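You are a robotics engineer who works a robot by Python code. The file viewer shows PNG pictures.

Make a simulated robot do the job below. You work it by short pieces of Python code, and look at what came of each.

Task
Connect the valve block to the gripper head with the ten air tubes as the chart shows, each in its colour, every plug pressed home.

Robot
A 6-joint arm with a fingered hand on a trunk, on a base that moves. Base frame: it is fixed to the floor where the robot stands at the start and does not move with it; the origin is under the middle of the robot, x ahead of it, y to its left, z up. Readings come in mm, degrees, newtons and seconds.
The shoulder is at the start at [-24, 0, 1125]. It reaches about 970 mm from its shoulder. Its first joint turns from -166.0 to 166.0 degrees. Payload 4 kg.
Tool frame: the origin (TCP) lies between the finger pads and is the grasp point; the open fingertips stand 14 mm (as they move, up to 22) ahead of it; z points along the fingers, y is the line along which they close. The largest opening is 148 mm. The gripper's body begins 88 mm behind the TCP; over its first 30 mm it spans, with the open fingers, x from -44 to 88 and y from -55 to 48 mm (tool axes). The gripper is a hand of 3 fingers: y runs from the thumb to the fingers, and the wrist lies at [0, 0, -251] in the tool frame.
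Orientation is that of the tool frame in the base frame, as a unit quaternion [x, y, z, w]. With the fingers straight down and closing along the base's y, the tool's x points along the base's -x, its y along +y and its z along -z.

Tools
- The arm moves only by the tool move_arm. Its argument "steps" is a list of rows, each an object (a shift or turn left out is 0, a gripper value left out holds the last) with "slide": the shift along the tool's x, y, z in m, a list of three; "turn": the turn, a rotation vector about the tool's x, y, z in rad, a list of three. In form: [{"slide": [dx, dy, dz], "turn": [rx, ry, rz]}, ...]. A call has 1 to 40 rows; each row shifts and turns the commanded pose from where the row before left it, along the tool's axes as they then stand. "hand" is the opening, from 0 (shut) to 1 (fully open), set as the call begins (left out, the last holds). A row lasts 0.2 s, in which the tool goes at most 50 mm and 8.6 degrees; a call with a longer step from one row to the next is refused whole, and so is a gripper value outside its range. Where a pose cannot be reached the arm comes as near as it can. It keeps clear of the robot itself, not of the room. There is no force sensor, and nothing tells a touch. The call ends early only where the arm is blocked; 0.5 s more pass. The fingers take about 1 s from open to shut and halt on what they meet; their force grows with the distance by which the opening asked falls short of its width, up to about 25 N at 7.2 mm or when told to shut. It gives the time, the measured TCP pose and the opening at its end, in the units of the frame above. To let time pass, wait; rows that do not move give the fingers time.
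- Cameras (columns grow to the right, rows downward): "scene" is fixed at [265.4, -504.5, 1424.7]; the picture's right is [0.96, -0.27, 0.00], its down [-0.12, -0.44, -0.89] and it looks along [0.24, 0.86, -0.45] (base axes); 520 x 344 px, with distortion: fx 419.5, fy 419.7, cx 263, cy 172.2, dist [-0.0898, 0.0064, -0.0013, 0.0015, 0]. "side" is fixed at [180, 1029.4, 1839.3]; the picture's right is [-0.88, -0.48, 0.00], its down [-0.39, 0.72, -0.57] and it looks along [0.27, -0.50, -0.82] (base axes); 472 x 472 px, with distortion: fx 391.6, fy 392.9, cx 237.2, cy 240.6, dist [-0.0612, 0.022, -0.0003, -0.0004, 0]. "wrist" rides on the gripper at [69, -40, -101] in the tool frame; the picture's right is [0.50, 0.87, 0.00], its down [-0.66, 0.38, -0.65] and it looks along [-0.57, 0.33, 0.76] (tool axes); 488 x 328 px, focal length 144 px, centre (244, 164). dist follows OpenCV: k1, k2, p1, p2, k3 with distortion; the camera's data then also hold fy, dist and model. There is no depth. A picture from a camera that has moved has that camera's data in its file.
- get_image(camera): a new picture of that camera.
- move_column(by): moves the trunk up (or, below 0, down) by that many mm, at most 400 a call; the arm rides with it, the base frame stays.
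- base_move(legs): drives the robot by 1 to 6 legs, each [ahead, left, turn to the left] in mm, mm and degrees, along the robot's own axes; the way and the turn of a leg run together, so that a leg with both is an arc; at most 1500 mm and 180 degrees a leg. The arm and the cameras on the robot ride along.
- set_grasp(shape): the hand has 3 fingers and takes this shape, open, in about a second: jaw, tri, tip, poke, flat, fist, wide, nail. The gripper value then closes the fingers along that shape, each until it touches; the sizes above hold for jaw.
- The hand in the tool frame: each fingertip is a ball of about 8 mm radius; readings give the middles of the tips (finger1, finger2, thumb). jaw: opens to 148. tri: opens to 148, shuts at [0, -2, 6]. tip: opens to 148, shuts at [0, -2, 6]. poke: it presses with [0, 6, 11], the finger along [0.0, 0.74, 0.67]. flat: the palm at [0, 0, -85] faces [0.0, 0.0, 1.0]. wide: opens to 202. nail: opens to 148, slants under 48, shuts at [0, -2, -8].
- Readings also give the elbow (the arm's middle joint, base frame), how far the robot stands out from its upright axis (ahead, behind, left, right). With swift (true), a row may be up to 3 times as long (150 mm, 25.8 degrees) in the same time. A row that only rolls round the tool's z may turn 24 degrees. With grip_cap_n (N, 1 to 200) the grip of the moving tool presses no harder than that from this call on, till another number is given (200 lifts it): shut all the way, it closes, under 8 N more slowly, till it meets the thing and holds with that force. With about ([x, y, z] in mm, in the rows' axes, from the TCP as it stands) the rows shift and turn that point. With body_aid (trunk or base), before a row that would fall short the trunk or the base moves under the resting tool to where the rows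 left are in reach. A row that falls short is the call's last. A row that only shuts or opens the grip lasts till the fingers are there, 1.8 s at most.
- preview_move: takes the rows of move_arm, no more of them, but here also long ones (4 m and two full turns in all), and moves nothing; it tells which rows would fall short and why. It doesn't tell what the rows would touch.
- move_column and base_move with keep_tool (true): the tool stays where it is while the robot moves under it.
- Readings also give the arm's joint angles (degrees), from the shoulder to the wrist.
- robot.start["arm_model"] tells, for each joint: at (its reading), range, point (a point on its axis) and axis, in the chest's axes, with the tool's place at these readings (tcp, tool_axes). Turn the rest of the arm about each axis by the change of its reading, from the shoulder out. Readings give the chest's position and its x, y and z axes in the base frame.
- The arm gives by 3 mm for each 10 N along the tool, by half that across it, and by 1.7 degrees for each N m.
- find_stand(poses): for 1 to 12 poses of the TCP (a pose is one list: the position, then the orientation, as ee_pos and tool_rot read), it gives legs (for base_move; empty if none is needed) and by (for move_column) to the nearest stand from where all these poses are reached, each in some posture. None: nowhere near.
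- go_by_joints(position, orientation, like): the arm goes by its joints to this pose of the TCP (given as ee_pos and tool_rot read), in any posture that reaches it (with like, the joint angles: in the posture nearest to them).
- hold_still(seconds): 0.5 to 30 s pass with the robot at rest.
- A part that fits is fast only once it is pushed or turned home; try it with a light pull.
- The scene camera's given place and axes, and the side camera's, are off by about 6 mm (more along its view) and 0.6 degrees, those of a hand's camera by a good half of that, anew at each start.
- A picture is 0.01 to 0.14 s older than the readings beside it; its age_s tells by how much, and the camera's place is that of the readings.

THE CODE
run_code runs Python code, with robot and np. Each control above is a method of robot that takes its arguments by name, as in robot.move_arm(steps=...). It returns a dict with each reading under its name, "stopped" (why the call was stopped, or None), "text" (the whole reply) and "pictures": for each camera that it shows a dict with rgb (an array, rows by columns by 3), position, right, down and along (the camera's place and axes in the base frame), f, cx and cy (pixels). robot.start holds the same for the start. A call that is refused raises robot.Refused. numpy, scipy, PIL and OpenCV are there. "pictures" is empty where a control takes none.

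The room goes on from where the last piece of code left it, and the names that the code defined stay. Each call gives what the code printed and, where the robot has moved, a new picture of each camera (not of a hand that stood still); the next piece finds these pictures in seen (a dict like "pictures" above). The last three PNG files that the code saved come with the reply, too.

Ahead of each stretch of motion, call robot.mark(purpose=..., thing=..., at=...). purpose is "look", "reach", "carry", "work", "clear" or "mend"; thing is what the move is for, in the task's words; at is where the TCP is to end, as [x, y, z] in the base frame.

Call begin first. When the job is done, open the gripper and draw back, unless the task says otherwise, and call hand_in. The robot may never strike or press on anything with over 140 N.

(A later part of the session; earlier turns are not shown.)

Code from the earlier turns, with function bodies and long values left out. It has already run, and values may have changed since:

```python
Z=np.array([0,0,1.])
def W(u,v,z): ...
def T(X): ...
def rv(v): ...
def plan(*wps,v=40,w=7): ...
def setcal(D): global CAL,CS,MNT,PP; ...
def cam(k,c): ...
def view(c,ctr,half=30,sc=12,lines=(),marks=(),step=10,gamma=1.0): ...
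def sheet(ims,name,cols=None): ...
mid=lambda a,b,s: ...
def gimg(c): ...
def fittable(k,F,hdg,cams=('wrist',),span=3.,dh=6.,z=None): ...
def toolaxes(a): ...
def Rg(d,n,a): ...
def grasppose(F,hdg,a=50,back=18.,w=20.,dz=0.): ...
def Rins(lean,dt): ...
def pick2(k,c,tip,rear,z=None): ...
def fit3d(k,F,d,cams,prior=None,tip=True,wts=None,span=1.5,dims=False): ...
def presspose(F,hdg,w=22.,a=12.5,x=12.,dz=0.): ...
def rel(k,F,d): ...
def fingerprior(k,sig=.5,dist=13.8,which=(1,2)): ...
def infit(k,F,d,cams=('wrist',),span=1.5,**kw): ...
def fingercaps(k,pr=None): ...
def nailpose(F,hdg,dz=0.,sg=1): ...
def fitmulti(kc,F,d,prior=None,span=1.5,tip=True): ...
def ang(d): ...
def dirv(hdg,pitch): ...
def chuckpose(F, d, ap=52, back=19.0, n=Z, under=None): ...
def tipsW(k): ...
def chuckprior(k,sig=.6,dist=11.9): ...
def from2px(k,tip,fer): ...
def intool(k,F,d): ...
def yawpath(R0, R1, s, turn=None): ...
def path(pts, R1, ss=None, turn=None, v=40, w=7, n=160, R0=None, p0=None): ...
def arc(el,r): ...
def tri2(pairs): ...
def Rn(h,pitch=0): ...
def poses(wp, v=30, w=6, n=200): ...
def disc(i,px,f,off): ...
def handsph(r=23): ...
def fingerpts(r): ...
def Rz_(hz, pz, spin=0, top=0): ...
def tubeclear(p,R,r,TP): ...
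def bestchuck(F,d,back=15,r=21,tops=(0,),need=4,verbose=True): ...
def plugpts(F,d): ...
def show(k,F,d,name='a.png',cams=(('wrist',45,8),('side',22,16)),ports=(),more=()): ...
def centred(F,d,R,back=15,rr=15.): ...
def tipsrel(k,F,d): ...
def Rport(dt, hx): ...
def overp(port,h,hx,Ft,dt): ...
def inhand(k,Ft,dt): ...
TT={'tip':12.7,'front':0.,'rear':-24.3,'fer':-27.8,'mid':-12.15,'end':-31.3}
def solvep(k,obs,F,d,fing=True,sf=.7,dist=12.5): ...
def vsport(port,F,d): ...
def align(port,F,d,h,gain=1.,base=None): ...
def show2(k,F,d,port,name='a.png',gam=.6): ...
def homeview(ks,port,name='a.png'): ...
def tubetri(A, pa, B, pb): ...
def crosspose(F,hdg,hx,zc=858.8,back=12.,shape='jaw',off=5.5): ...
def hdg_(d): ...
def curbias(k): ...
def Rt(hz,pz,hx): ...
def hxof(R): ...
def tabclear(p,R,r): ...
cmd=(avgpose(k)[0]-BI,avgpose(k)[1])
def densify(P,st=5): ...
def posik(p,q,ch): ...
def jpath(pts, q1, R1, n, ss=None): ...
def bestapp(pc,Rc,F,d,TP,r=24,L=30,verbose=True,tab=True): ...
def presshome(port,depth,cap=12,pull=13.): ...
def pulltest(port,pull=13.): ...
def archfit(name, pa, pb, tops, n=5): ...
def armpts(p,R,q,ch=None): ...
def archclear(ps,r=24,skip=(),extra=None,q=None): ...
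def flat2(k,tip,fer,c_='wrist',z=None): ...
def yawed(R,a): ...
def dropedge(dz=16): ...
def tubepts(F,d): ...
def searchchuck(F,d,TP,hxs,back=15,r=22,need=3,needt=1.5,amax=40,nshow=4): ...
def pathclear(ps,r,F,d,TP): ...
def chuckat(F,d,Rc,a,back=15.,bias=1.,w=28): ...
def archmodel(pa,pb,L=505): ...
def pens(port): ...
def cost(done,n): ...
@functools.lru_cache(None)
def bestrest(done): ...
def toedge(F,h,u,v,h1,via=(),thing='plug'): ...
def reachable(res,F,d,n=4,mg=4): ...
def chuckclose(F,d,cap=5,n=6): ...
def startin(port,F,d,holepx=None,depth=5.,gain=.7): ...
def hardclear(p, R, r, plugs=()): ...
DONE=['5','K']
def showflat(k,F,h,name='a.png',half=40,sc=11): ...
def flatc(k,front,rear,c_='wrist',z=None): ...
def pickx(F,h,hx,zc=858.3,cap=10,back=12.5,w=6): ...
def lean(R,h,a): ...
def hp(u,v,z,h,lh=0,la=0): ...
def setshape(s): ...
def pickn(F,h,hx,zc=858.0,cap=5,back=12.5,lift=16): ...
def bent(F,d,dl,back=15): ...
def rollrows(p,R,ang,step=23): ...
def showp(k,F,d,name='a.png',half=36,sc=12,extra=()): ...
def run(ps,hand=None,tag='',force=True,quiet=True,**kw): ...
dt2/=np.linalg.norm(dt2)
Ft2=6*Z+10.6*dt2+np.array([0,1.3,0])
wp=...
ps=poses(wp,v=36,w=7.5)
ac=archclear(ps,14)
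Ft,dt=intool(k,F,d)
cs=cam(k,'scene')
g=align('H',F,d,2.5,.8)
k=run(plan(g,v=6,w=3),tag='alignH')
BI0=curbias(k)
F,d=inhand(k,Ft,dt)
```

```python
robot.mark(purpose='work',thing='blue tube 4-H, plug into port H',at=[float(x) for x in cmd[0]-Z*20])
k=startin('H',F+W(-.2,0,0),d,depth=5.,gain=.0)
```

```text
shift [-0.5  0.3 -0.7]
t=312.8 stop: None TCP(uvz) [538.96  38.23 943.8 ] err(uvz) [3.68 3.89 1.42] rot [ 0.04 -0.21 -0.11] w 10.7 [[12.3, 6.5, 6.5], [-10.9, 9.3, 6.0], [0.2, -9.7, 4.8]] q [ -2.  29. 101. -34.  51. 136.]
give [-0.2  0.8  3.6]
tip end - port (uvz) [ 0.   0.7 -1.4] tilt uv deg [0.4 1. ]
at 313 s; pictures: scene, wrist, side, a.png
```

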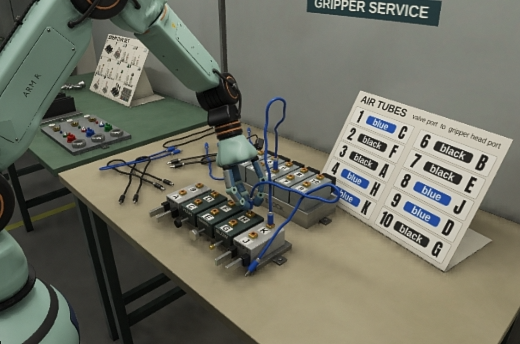

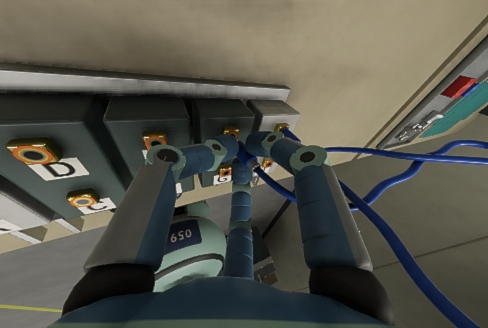

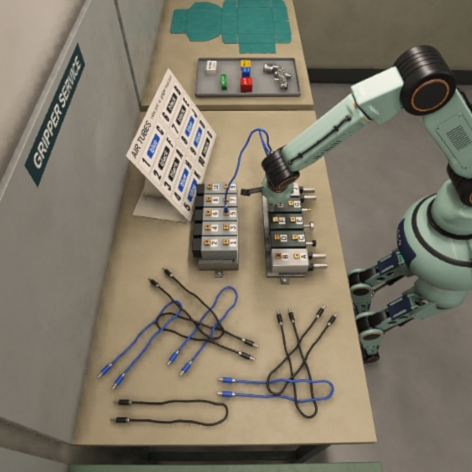

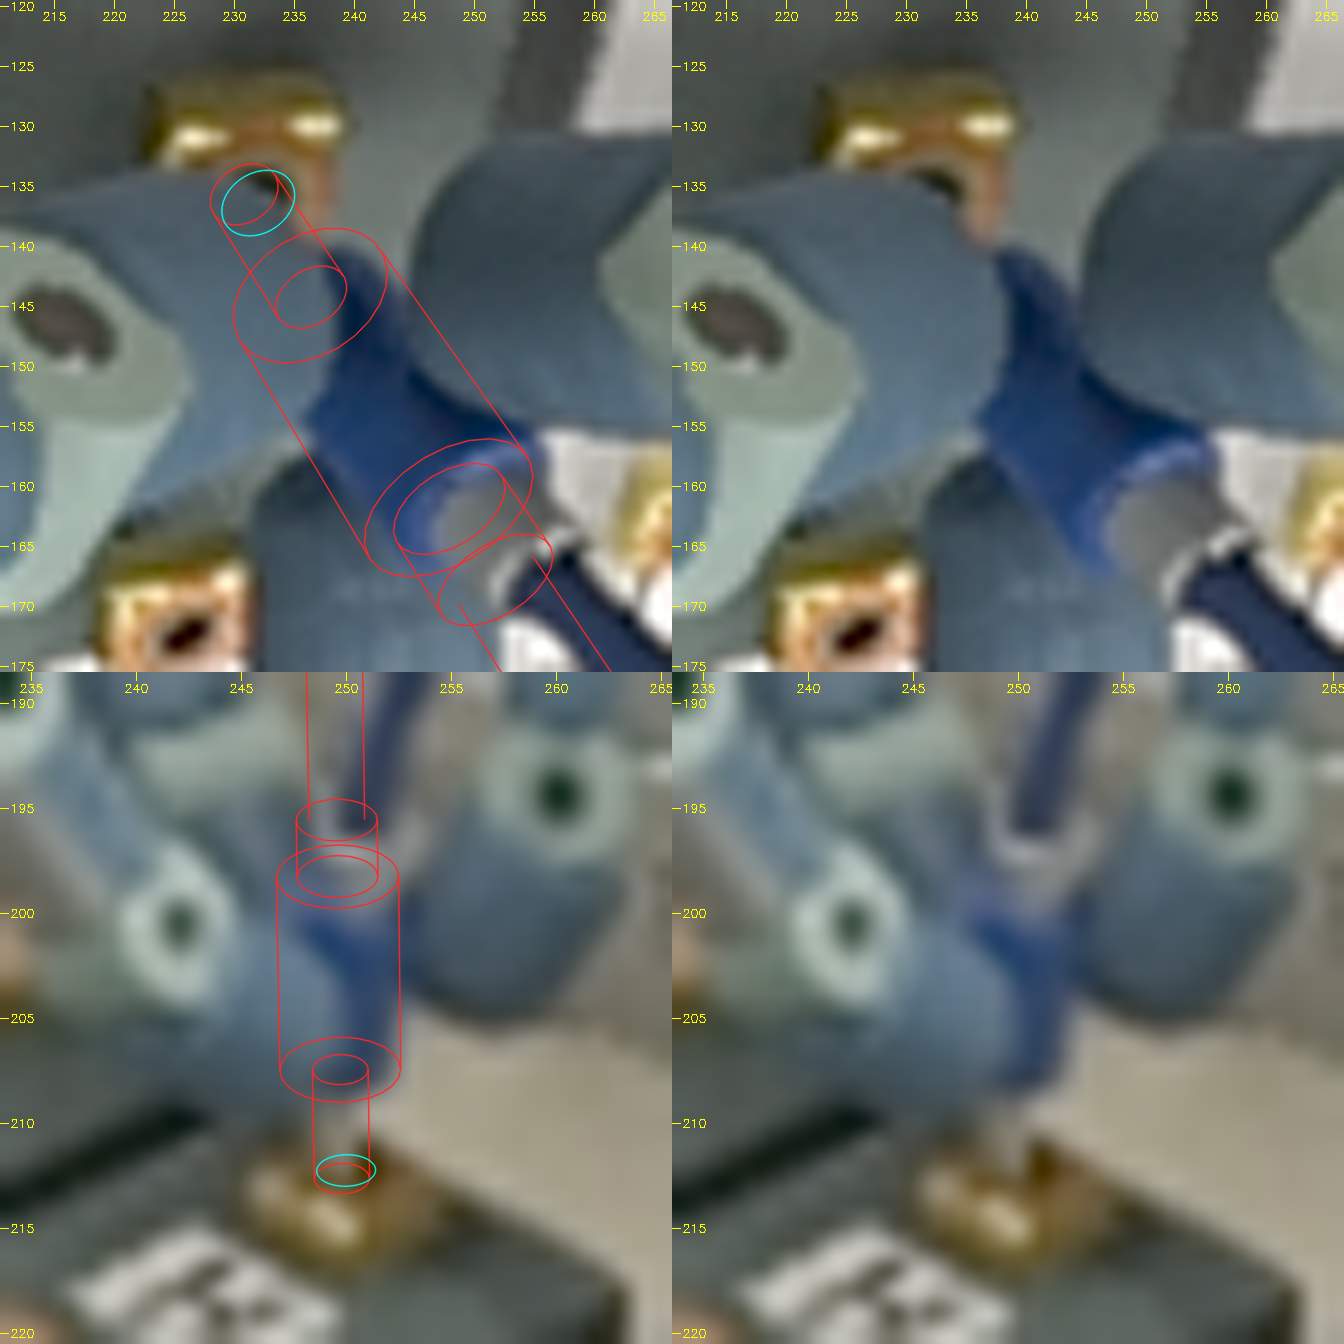

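```python
p,R=cmd
robot.mark(purpose='mend',thing='blue tube 4-H, plug into port H',at=[float(x) for x in p+Z*5.8])
k=run([(p+Z*3.5,R),(p+Z*5.8+W(0,-1.2,0),R),(p+Z*5.8+W(.2,-2.2,0),R)],tag='unload'); BI0=curbias(k); print('bias',T(BI0).round(1))
F,d=inhand(k,Ft,dt); vsport('H',F,d); show2(k,F,d,'H')
for c_ in ('wrist','scene'): print(c_,{n:tuple(cam(k,c_).proj(F+TT[n]*d).round(1).tolist()) for n in ('tip','front','rear','end')},cam(k,c_).proj(PP['H']).round(1))
```

```text
t=313.8 stop: None TCP(uvz) [538.11  35.5  945.2 ] err(uvz) [ 2.63  3.36 -2.98] rot [ 0.04 -0.23 -0.22] w 10.7 [[11.8, 7.3, 5.9], [-12.6, 7.2, 6.2], [0.4, -11.0, 6.1]] q [ -2.  29. 101. -33.  51. 135.]
bias [ 3.1  3.2 -2.5]
tip end - port (uvz) [-0.7 -0.8  0.6] tilt uv deg [0.3 1. ]
wrist {'tip': (230.8, 135.7), 'front': (236.4, 144.3), 'rear': (247.9, 161.9), 'end': (251.8, 167.9)} [230.  134.8]
scene {'tip': (250.0, 212.2), 'front': (249.9, 207.0), 'rear': (249.8, 197.8), 'end': (249.8, 195.1)} [250.  212.2]
at 314 s; pictures: scene, wrist, side, a.png
```

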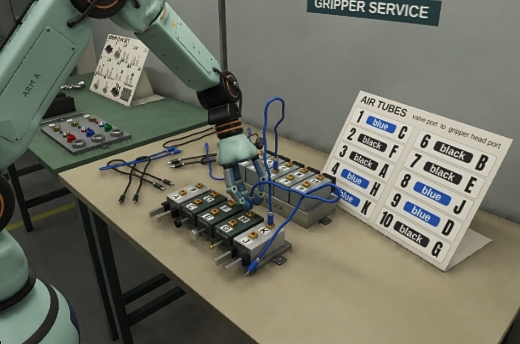

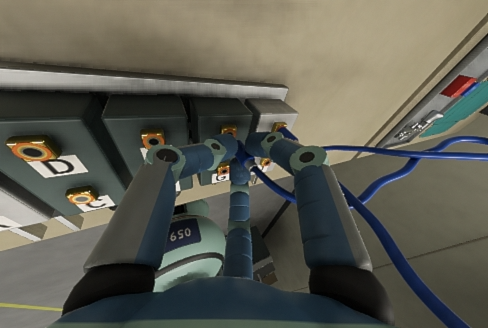

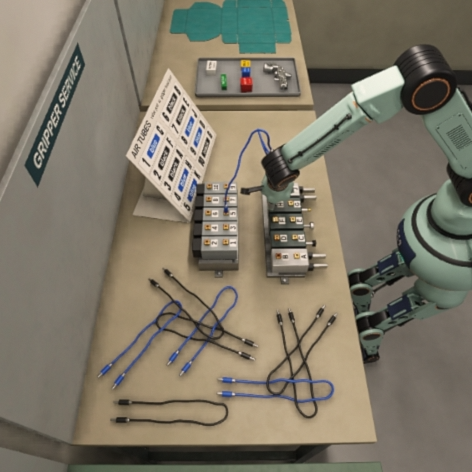

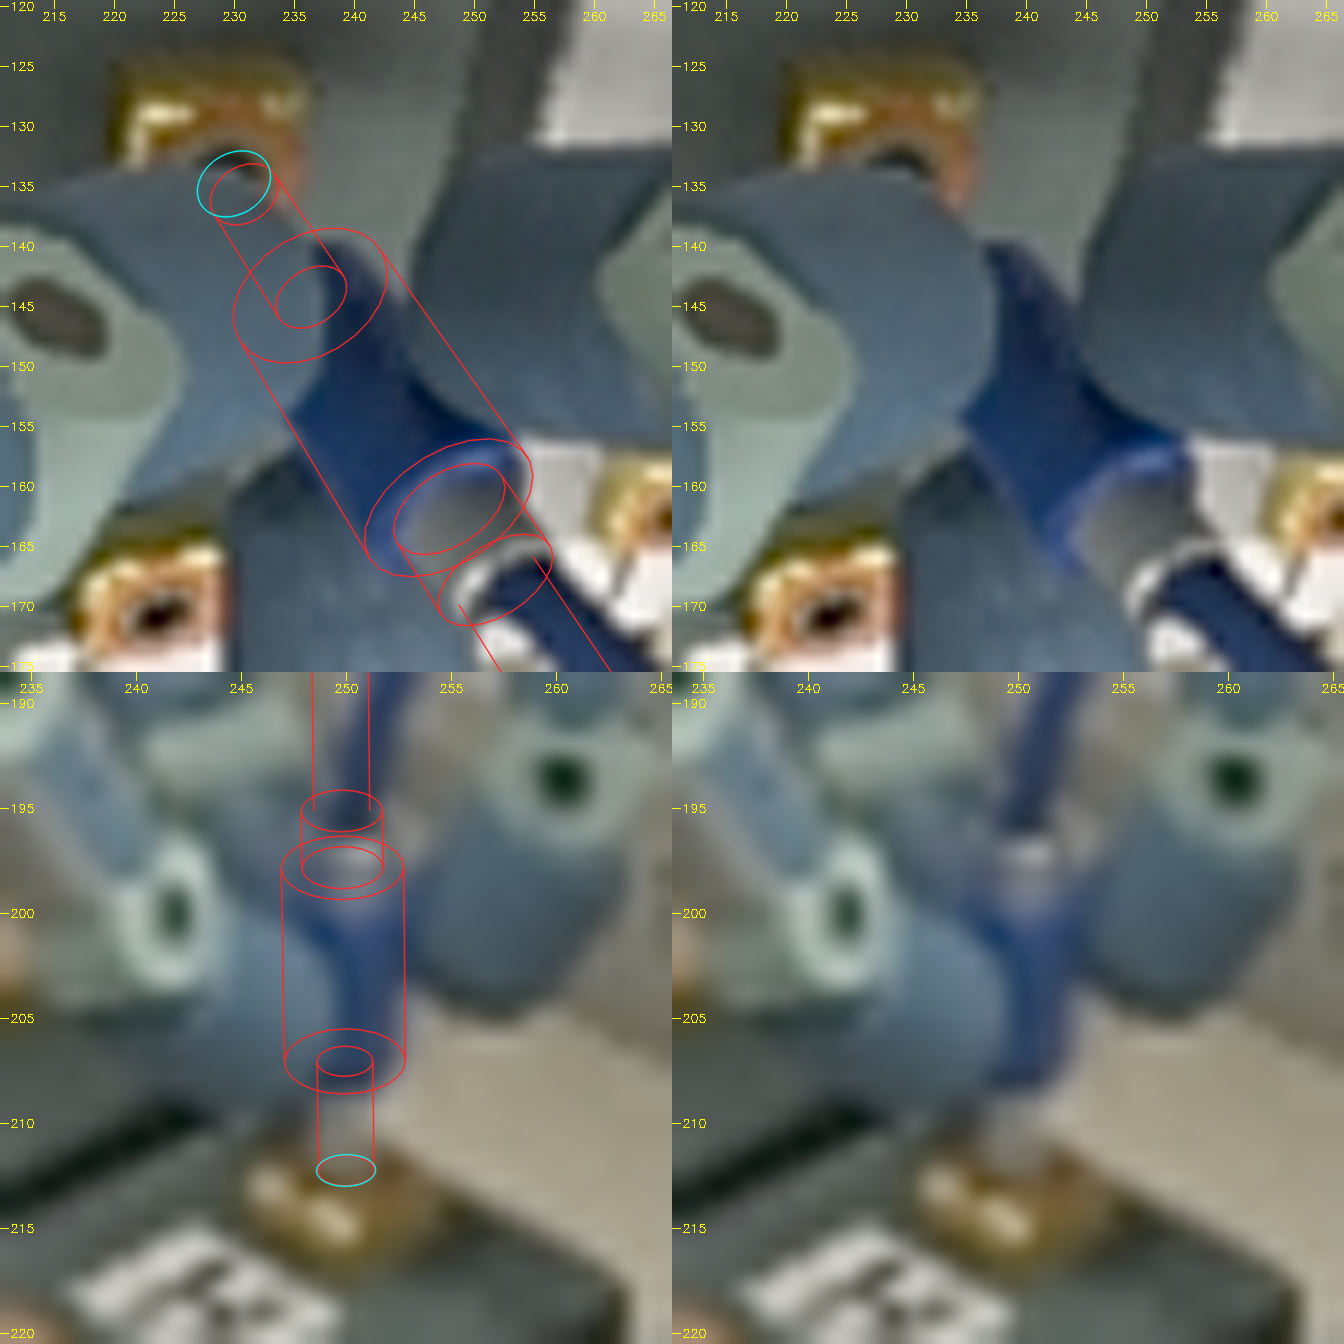

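```python
p,R=cmd; p1=p+W(1.1,-.5,0)
robot.mark(purpose='work',thing='blue tube 4-H, plug into port H',at=[float(x) for x in p1-Z*18])
k=run([(p1,R),(p1-Z*1.3,R),(p1-Z*2.6+W(0,-.2,0),R),(p1-Z*4+W(0,-.5,0),R)],tag='insH'); print('give',T(curbias(k)-BI0).round(1))
F,d=inhand(k,Ft,dt); vsport('H',F,d); show2(k,F,d,'H')
```

```text
t=315.1 stop: None TCP(uvz) [540.8   33.53 942.6 ] err(uvz) [ 4.22  2.4  -1.58] rot [ 0.04 -0.23 -0.22] w 11.1 [[12.0, 6.4, 5.7], [-12.6, 7.2, 6.2], [0.4, -11.0, 6.1]] q [ -2.  30. 101. -33.  51. 135.]
give [ 1.  -1.4  1.2]
tip end - port (uvz) [ 1.4 -3.1 -2.2] tilt uv deg [0.4 1. ]
at 315 s; pictures: scene, wrist, side, a.png
```

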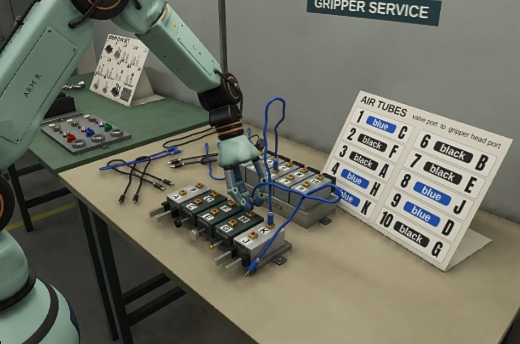

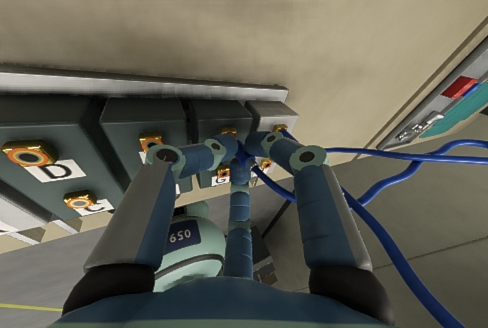

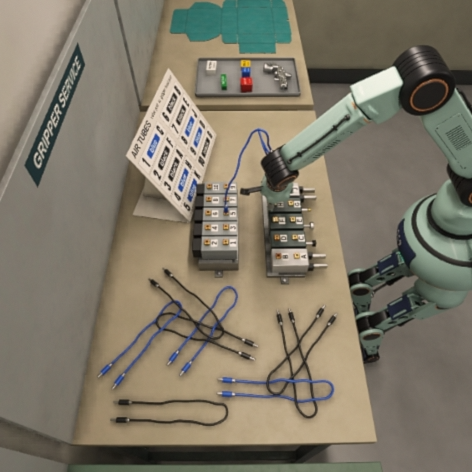

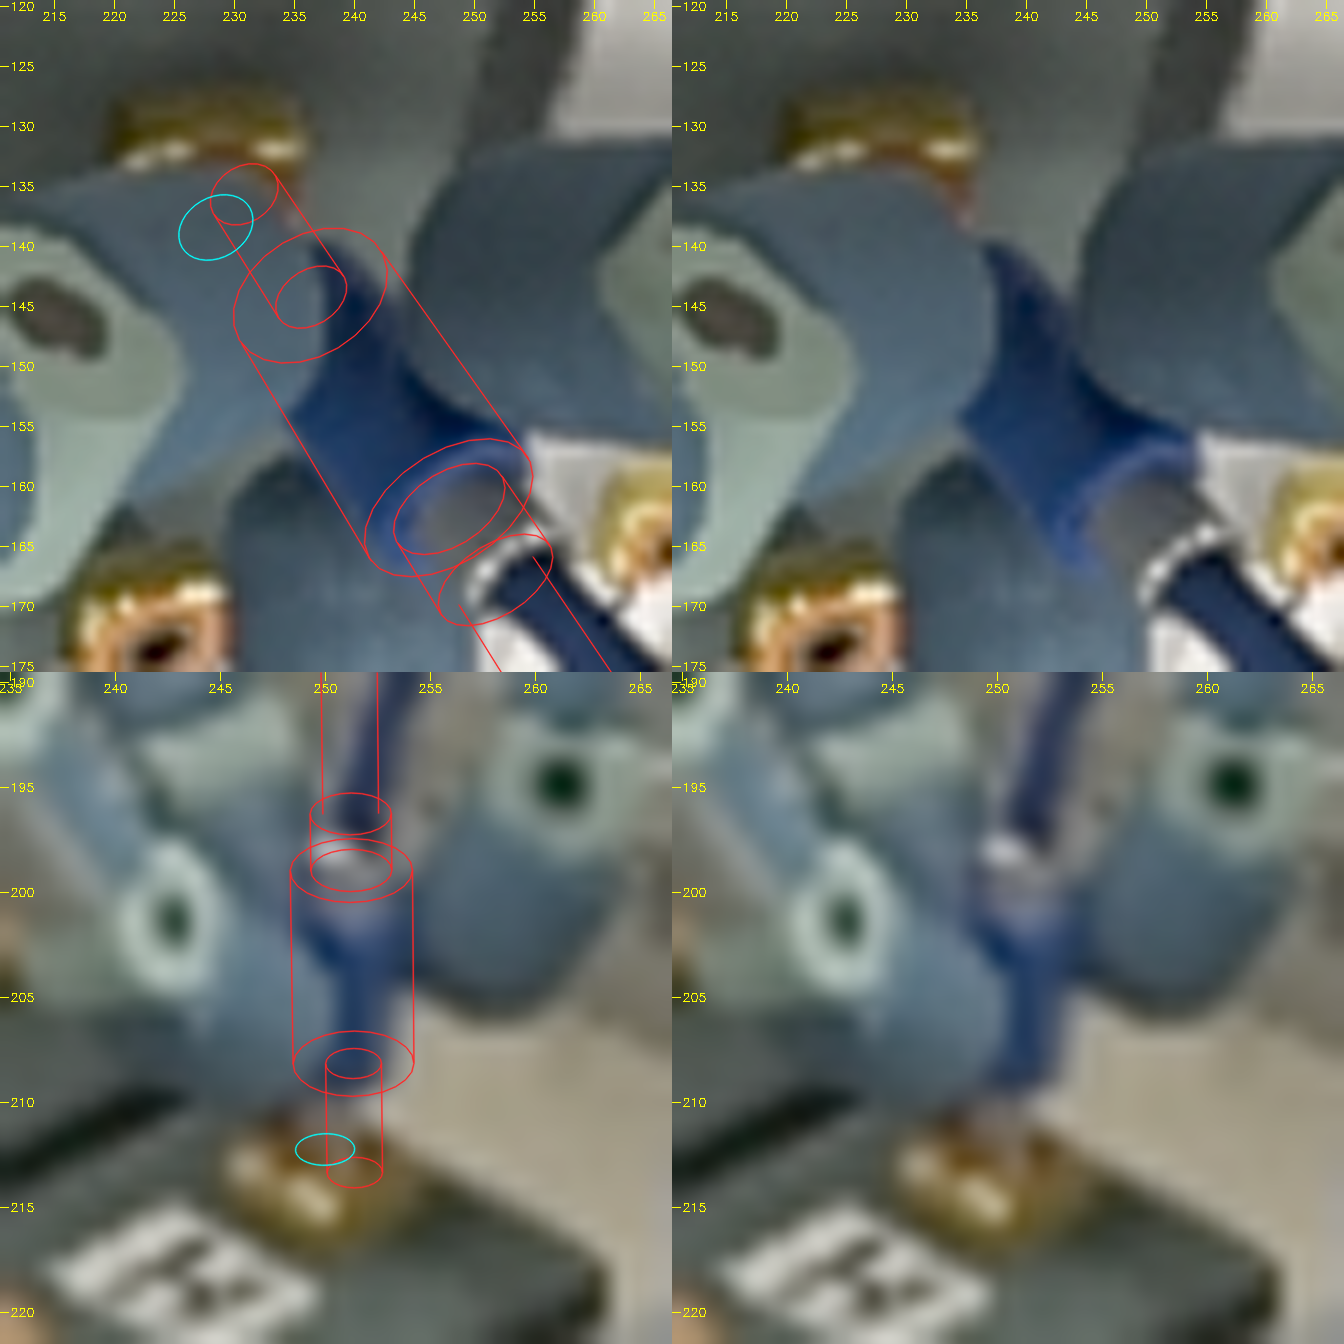

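```python
p,R=cmd; p1=p+W(-.8,1.4,0)
k=run([(p1-Z*.7,R),(p1-Z*2.5,R),(p1-Z*4.5,R),(p1-Z*6.5,R)],tag='insH'); print('give',T(curbias(k)-BI0).round(1))
F,d=inhand(k,Ft,dt); vsport('H',F,d); show2(k,F,d,'H')
```

```text
t=316.4 stop: None TCP(uvz) [538.96  37.2  938.5 ] err(uvz) [3.18 4.67 0.82] rot [ 0.04 -0.21 -0.11] w 11.4 [[11.8, 7.3, 5.1], [-11.3, 9.2, 4.8], [-0.1, -10.1, 6.0]] q [ -2.  30. 101. -34.  50. 136.]
give [0.  0.3 3.2]
tip end - port (uvz) [-0.3 -0.2 -6.7] tilt uv deg [0.4 1. ]
at 317 s; pictures: scene, wrist, side, a.png
```

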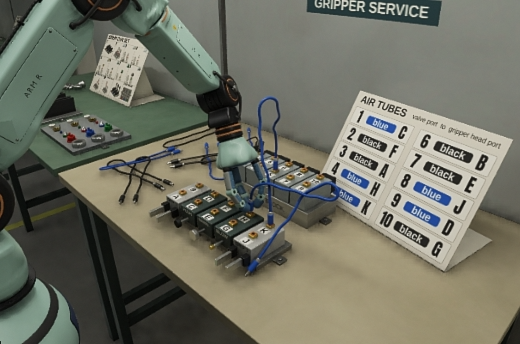

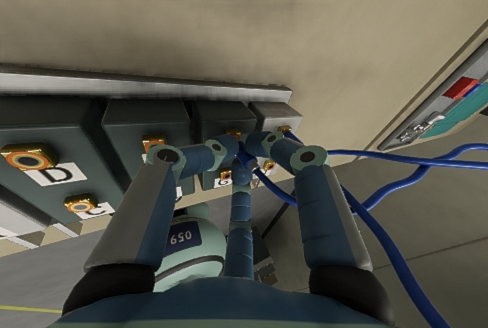

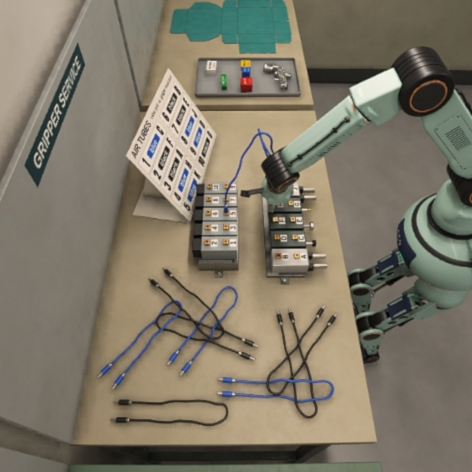

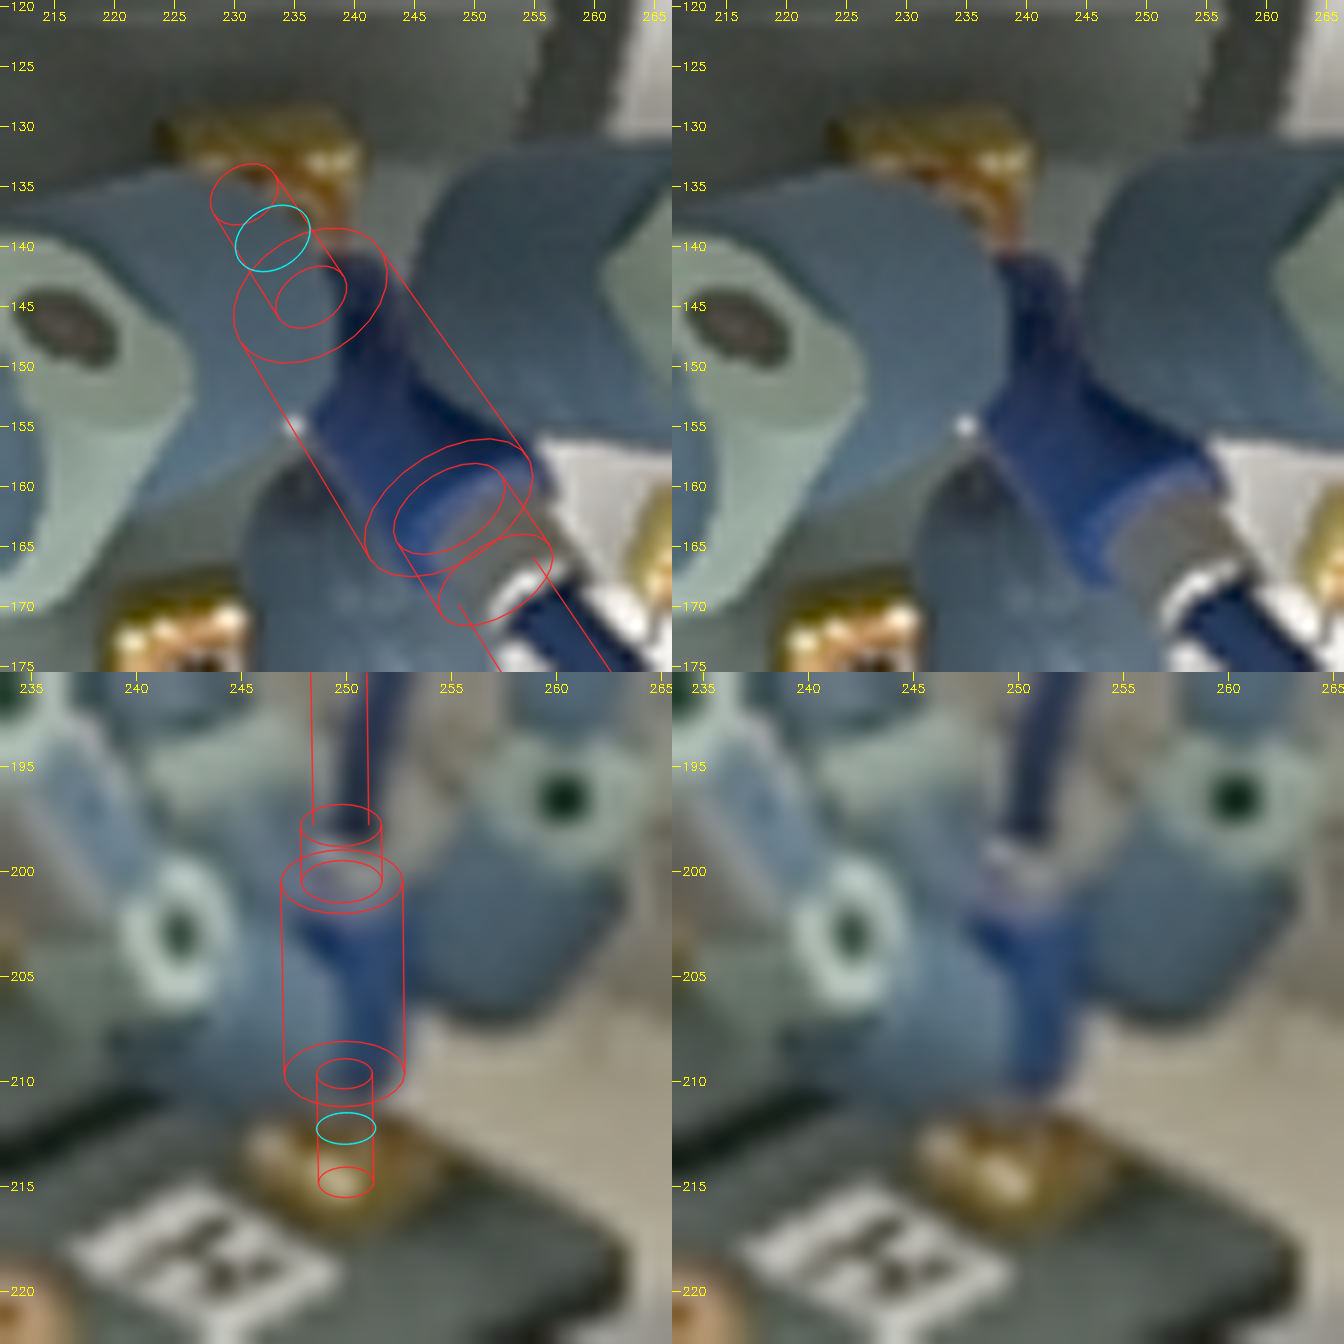

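```python
def upright(a,dz,n=3,base=None):
    # turn the hand toward the vertical about the fingertips' centre by a deg while going down dz
    p,R=base or cmd; ax=np.cross(R[:,2],-Z); ax/=np.linalg.norm(ax); c0=p+6*R[:,2]; out=[]
    for s in np.linspace(0,1,n+1)[1:]:
        Q=rv(ax*np.radians(a*s))@R; out.append((c0-Z*dz*s-6*Q[:,2],Q))
    return out
k=run(upright(10,4,4),tag='insH',grip_cap_n=7); print('give',T(curbias(k)-BI0).round(1)); kA=k
print(T(tipsW(k)-PP['H']).round(1))
homeview([k-1,k],'H')
```

```text
t=317.7 stop: None TCP(uvz) [540.32  33.92 934.6 ] err(uvz) [4.65 2.35 0.55] rot [-0.15  0.04 -0.31] w 11.0 [[11.3, 5.8, 4.7], [-12.0, 6.0, 5.3], [-0.1, -10.1, 6.0]] q [  3.  28. 102. -22.  46. 123.]
give [ 1. -1.  4.]
[[ 10.3  -8.4  19.6]
 [-11.7  -0.8  17.7]
 [  4.9   9.5  13.5]]
at 318 s; pictures: scene, wrist, side, a.png
```

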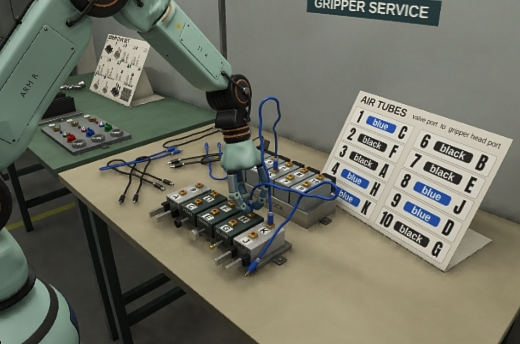

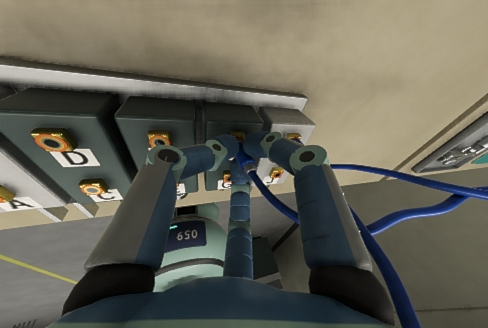

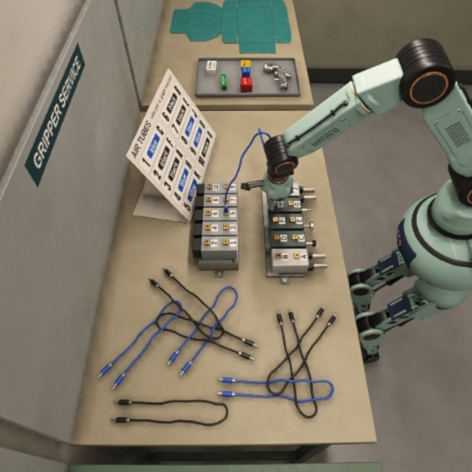

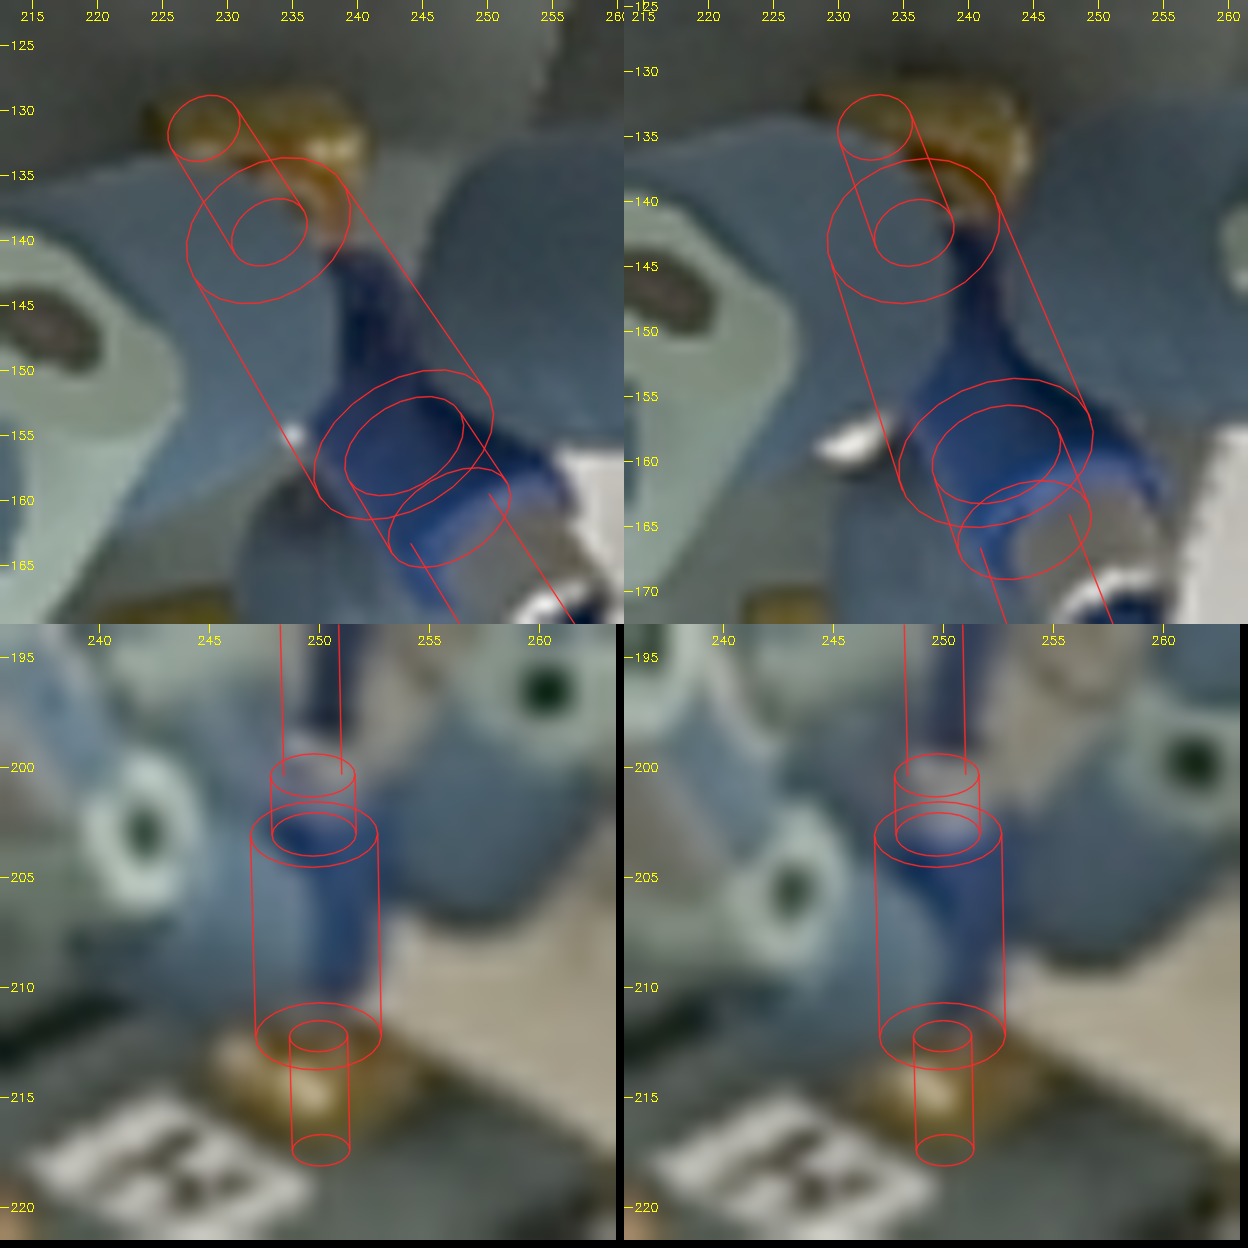

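```python
p,R=cmd; p1=p+W(-.8,1.0,0)
k=run([(p1,R)]+[(p1-Z*t,R) for t in (2.5,5,7.5,10)],tag='pressH',grip_cap_n=12); print('give',T(curbias(k)-BI0).round(1))
print(T(tipsW(k)-PP['H']).round(1))
homeview([k-1,k],'H')
```

```text
t=319.1 stop: None TCP(uvz) [540.65  36.14 928.9 ] err(uvz) [5.78 3.57 4.85] rot [-0.14 -0.2  -0.16] w 11.5 [[11.3, 5.8, 4.7], [-11.5, 7.8, 5.2], [-0.3, -7.7, 3.8]] q [  3.  29. 102. -22.  44. 124.]
give [ 1.7 -0.1  7.6]
[[ 10.2  -6.5  13.3]
 [-11.9  -0.7  11.8]
 [  3.9   9.9   9.9]]
at 319 s; pictures: scene, wrist, side, a.png
```

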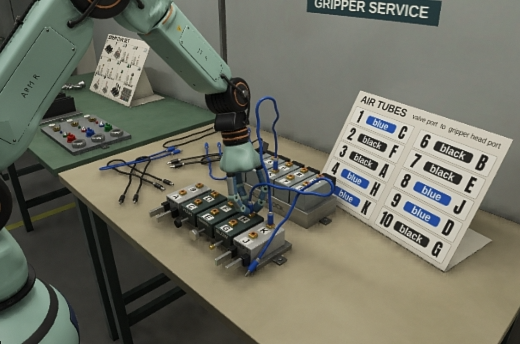

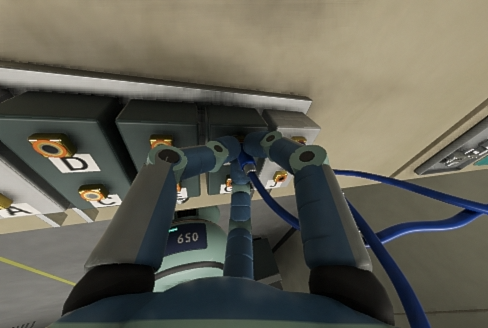

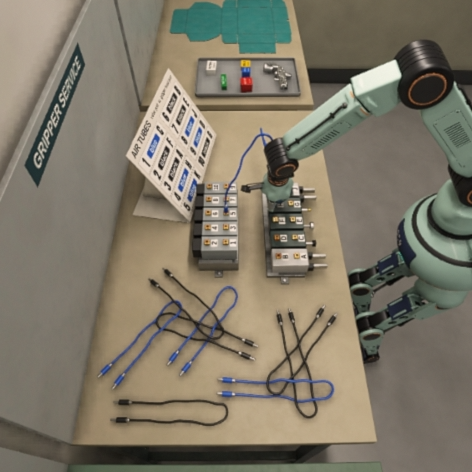

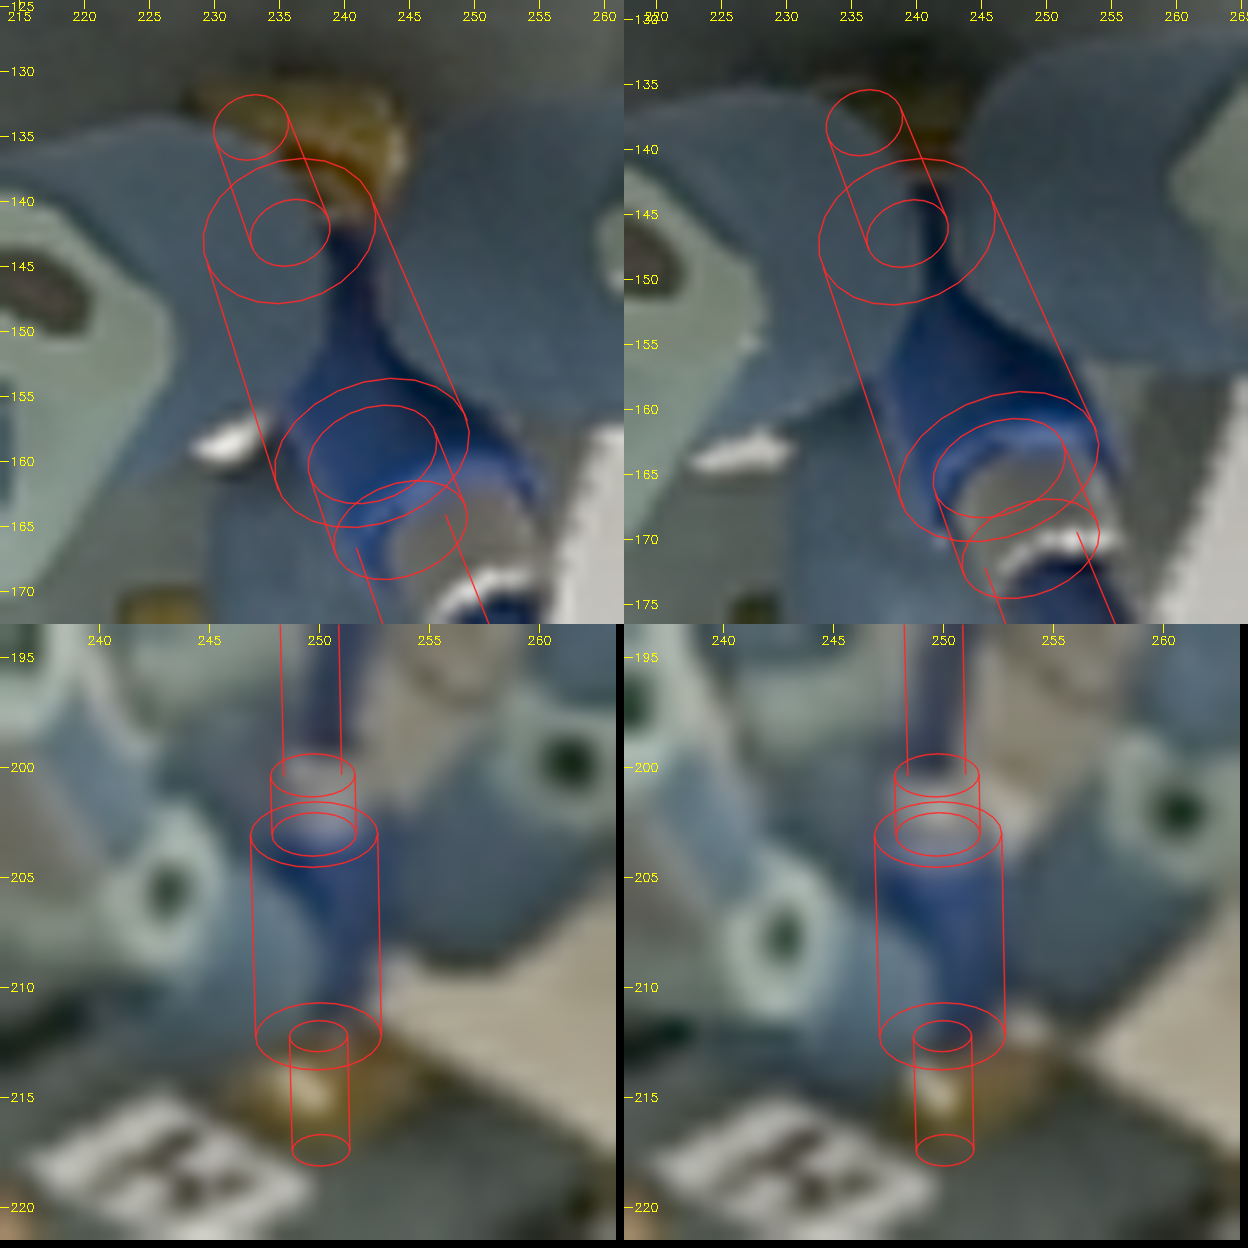

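```python
kp=k
k=pulltest('H',12.5); print(T(tipsW(k)-PP['H']).round(1))
homeview([kp,k],'H')
```

```text
t=320.1 stop: None TCP(uvz) [539.21  36.03 929.8 ] err(uvz) [ 4.34  3.46 -6.75] rot [ 0.05  0.21 -0.22] w 9.2 [[11.8, 4.0, 5.0], [-11.1, 5.9, 6.9], [-0.1, -10.4, 5.4]] q [  3.  29. 102. -21.  45. 123.]
pull give [ 1.1 -0.1 -4. ]
[[ 10.6  -5.1  13.3]
 [-11.6   0.4  10.6]
 [  4.3  11.8   8.5]]
at 320 s; pictures: scene, wrist, side, a.png
```

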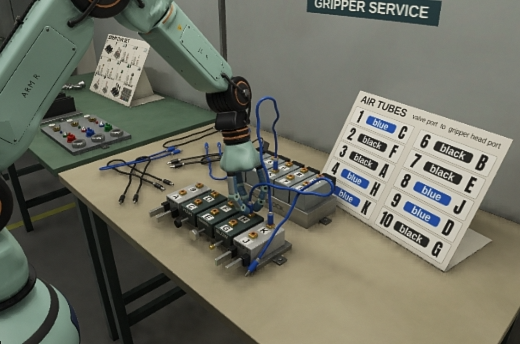

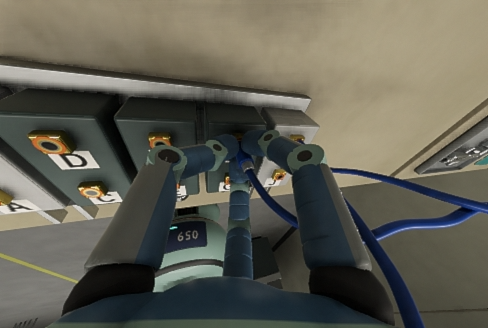

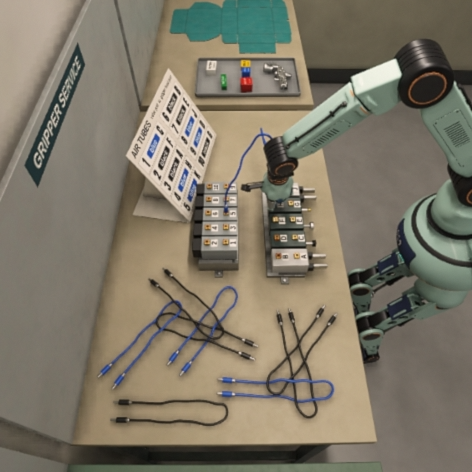

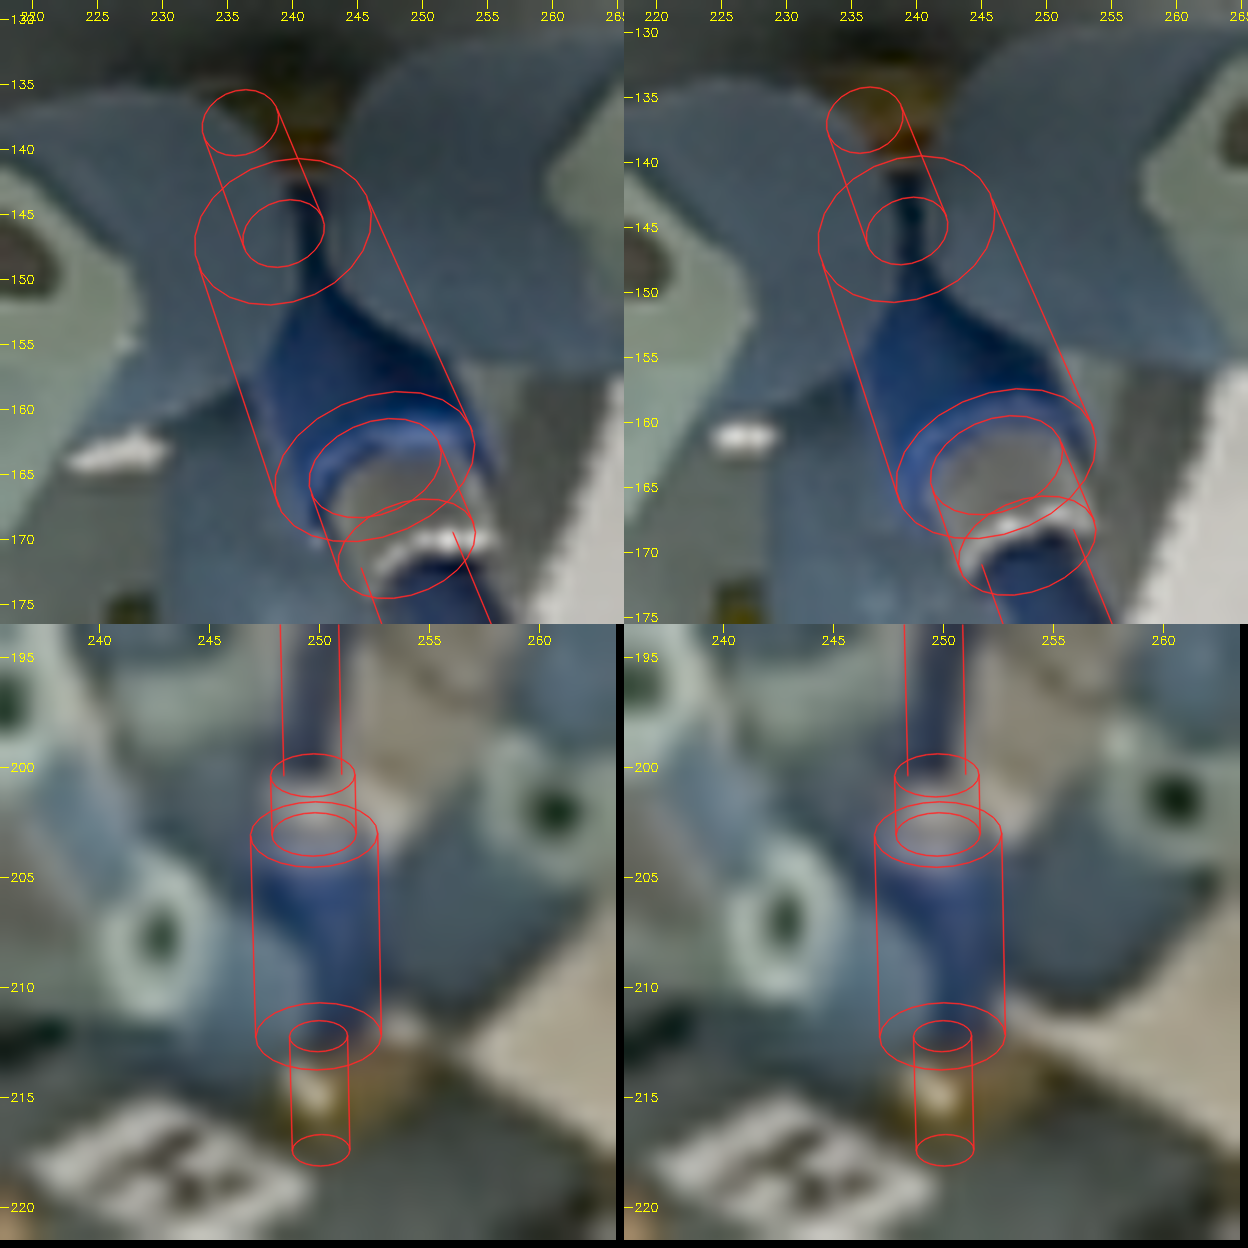

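```python
DONE.append('H')
def letgo(relax=4,w=40):
    p,R=cmd; run([(p-Z*relax,R)],tag='relax'); return run([cmd]*2,hand=w/148,tag='open')
robot.mark(purpose='clear',thing='plug in port H',at=[float(x) for x in W(470,50,1050)])
letgo()
p,R=cmd
ps=poses([(p-R[:,2]*30,R),(p-R[:,2]*75+W(-12,5,0),R),(W(470,55,1060),Rt(250,-82,0))],v=36,w=7); print(archclear(ps,28))
k=run(ps,tag='upH')
cs=cam(k,'scene'); cw=cam(k,'wrist'); cd=cam(k,'side')
sheet([view(cs,(285,220),70,6),view(cd,(285,175),50,8)],'b.png',2)
```

```text
t=320.6 stop: None TCP(uvz) [539.14  36.3  929.8 ] err(uvz) [ 4.27  3.73 -2.75] rot [ 0.1   0.05 -0.31] w 8.7 [[11.8, 4.0, 5.0], [-11.1, 5.9, 6.9], [-0.4, -8.8, 4.7]] q [  3.  29. 102. -22.  45. 123.]
t=322.0 stop: None TCP(uvz) [539.13  36.08 930.  ] err(uvz) [ 4.26  3.51 -2.55] rot [ 0.1   0.05 -0.31] w 39.1 [[23.9, 13.4, 5.8], [-24.2, 13.9, 6.5], [0.1, -27.4, 6.0]] q [  3.  29. 102. -22.  45. 124.]
[16, 13, 19, 10, 14, 21, 26, 29]
t=324.1 stop: None TCP(uvz) [ 473.72   57.87 1057.7 ] err(uvz) [ 3.72  2.87 -2.3 ] rot [ 0.17  0.   -0.17] w 39.2 [[23.9, 13.4, 5.8], [-24.2, 13.9, 6.5], [0.1, -27.4, 6.0]] q [  5.   9. 108.  -8.  58.  90.]
at 324 s; pictures: scene, wrist, side, b.png
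```

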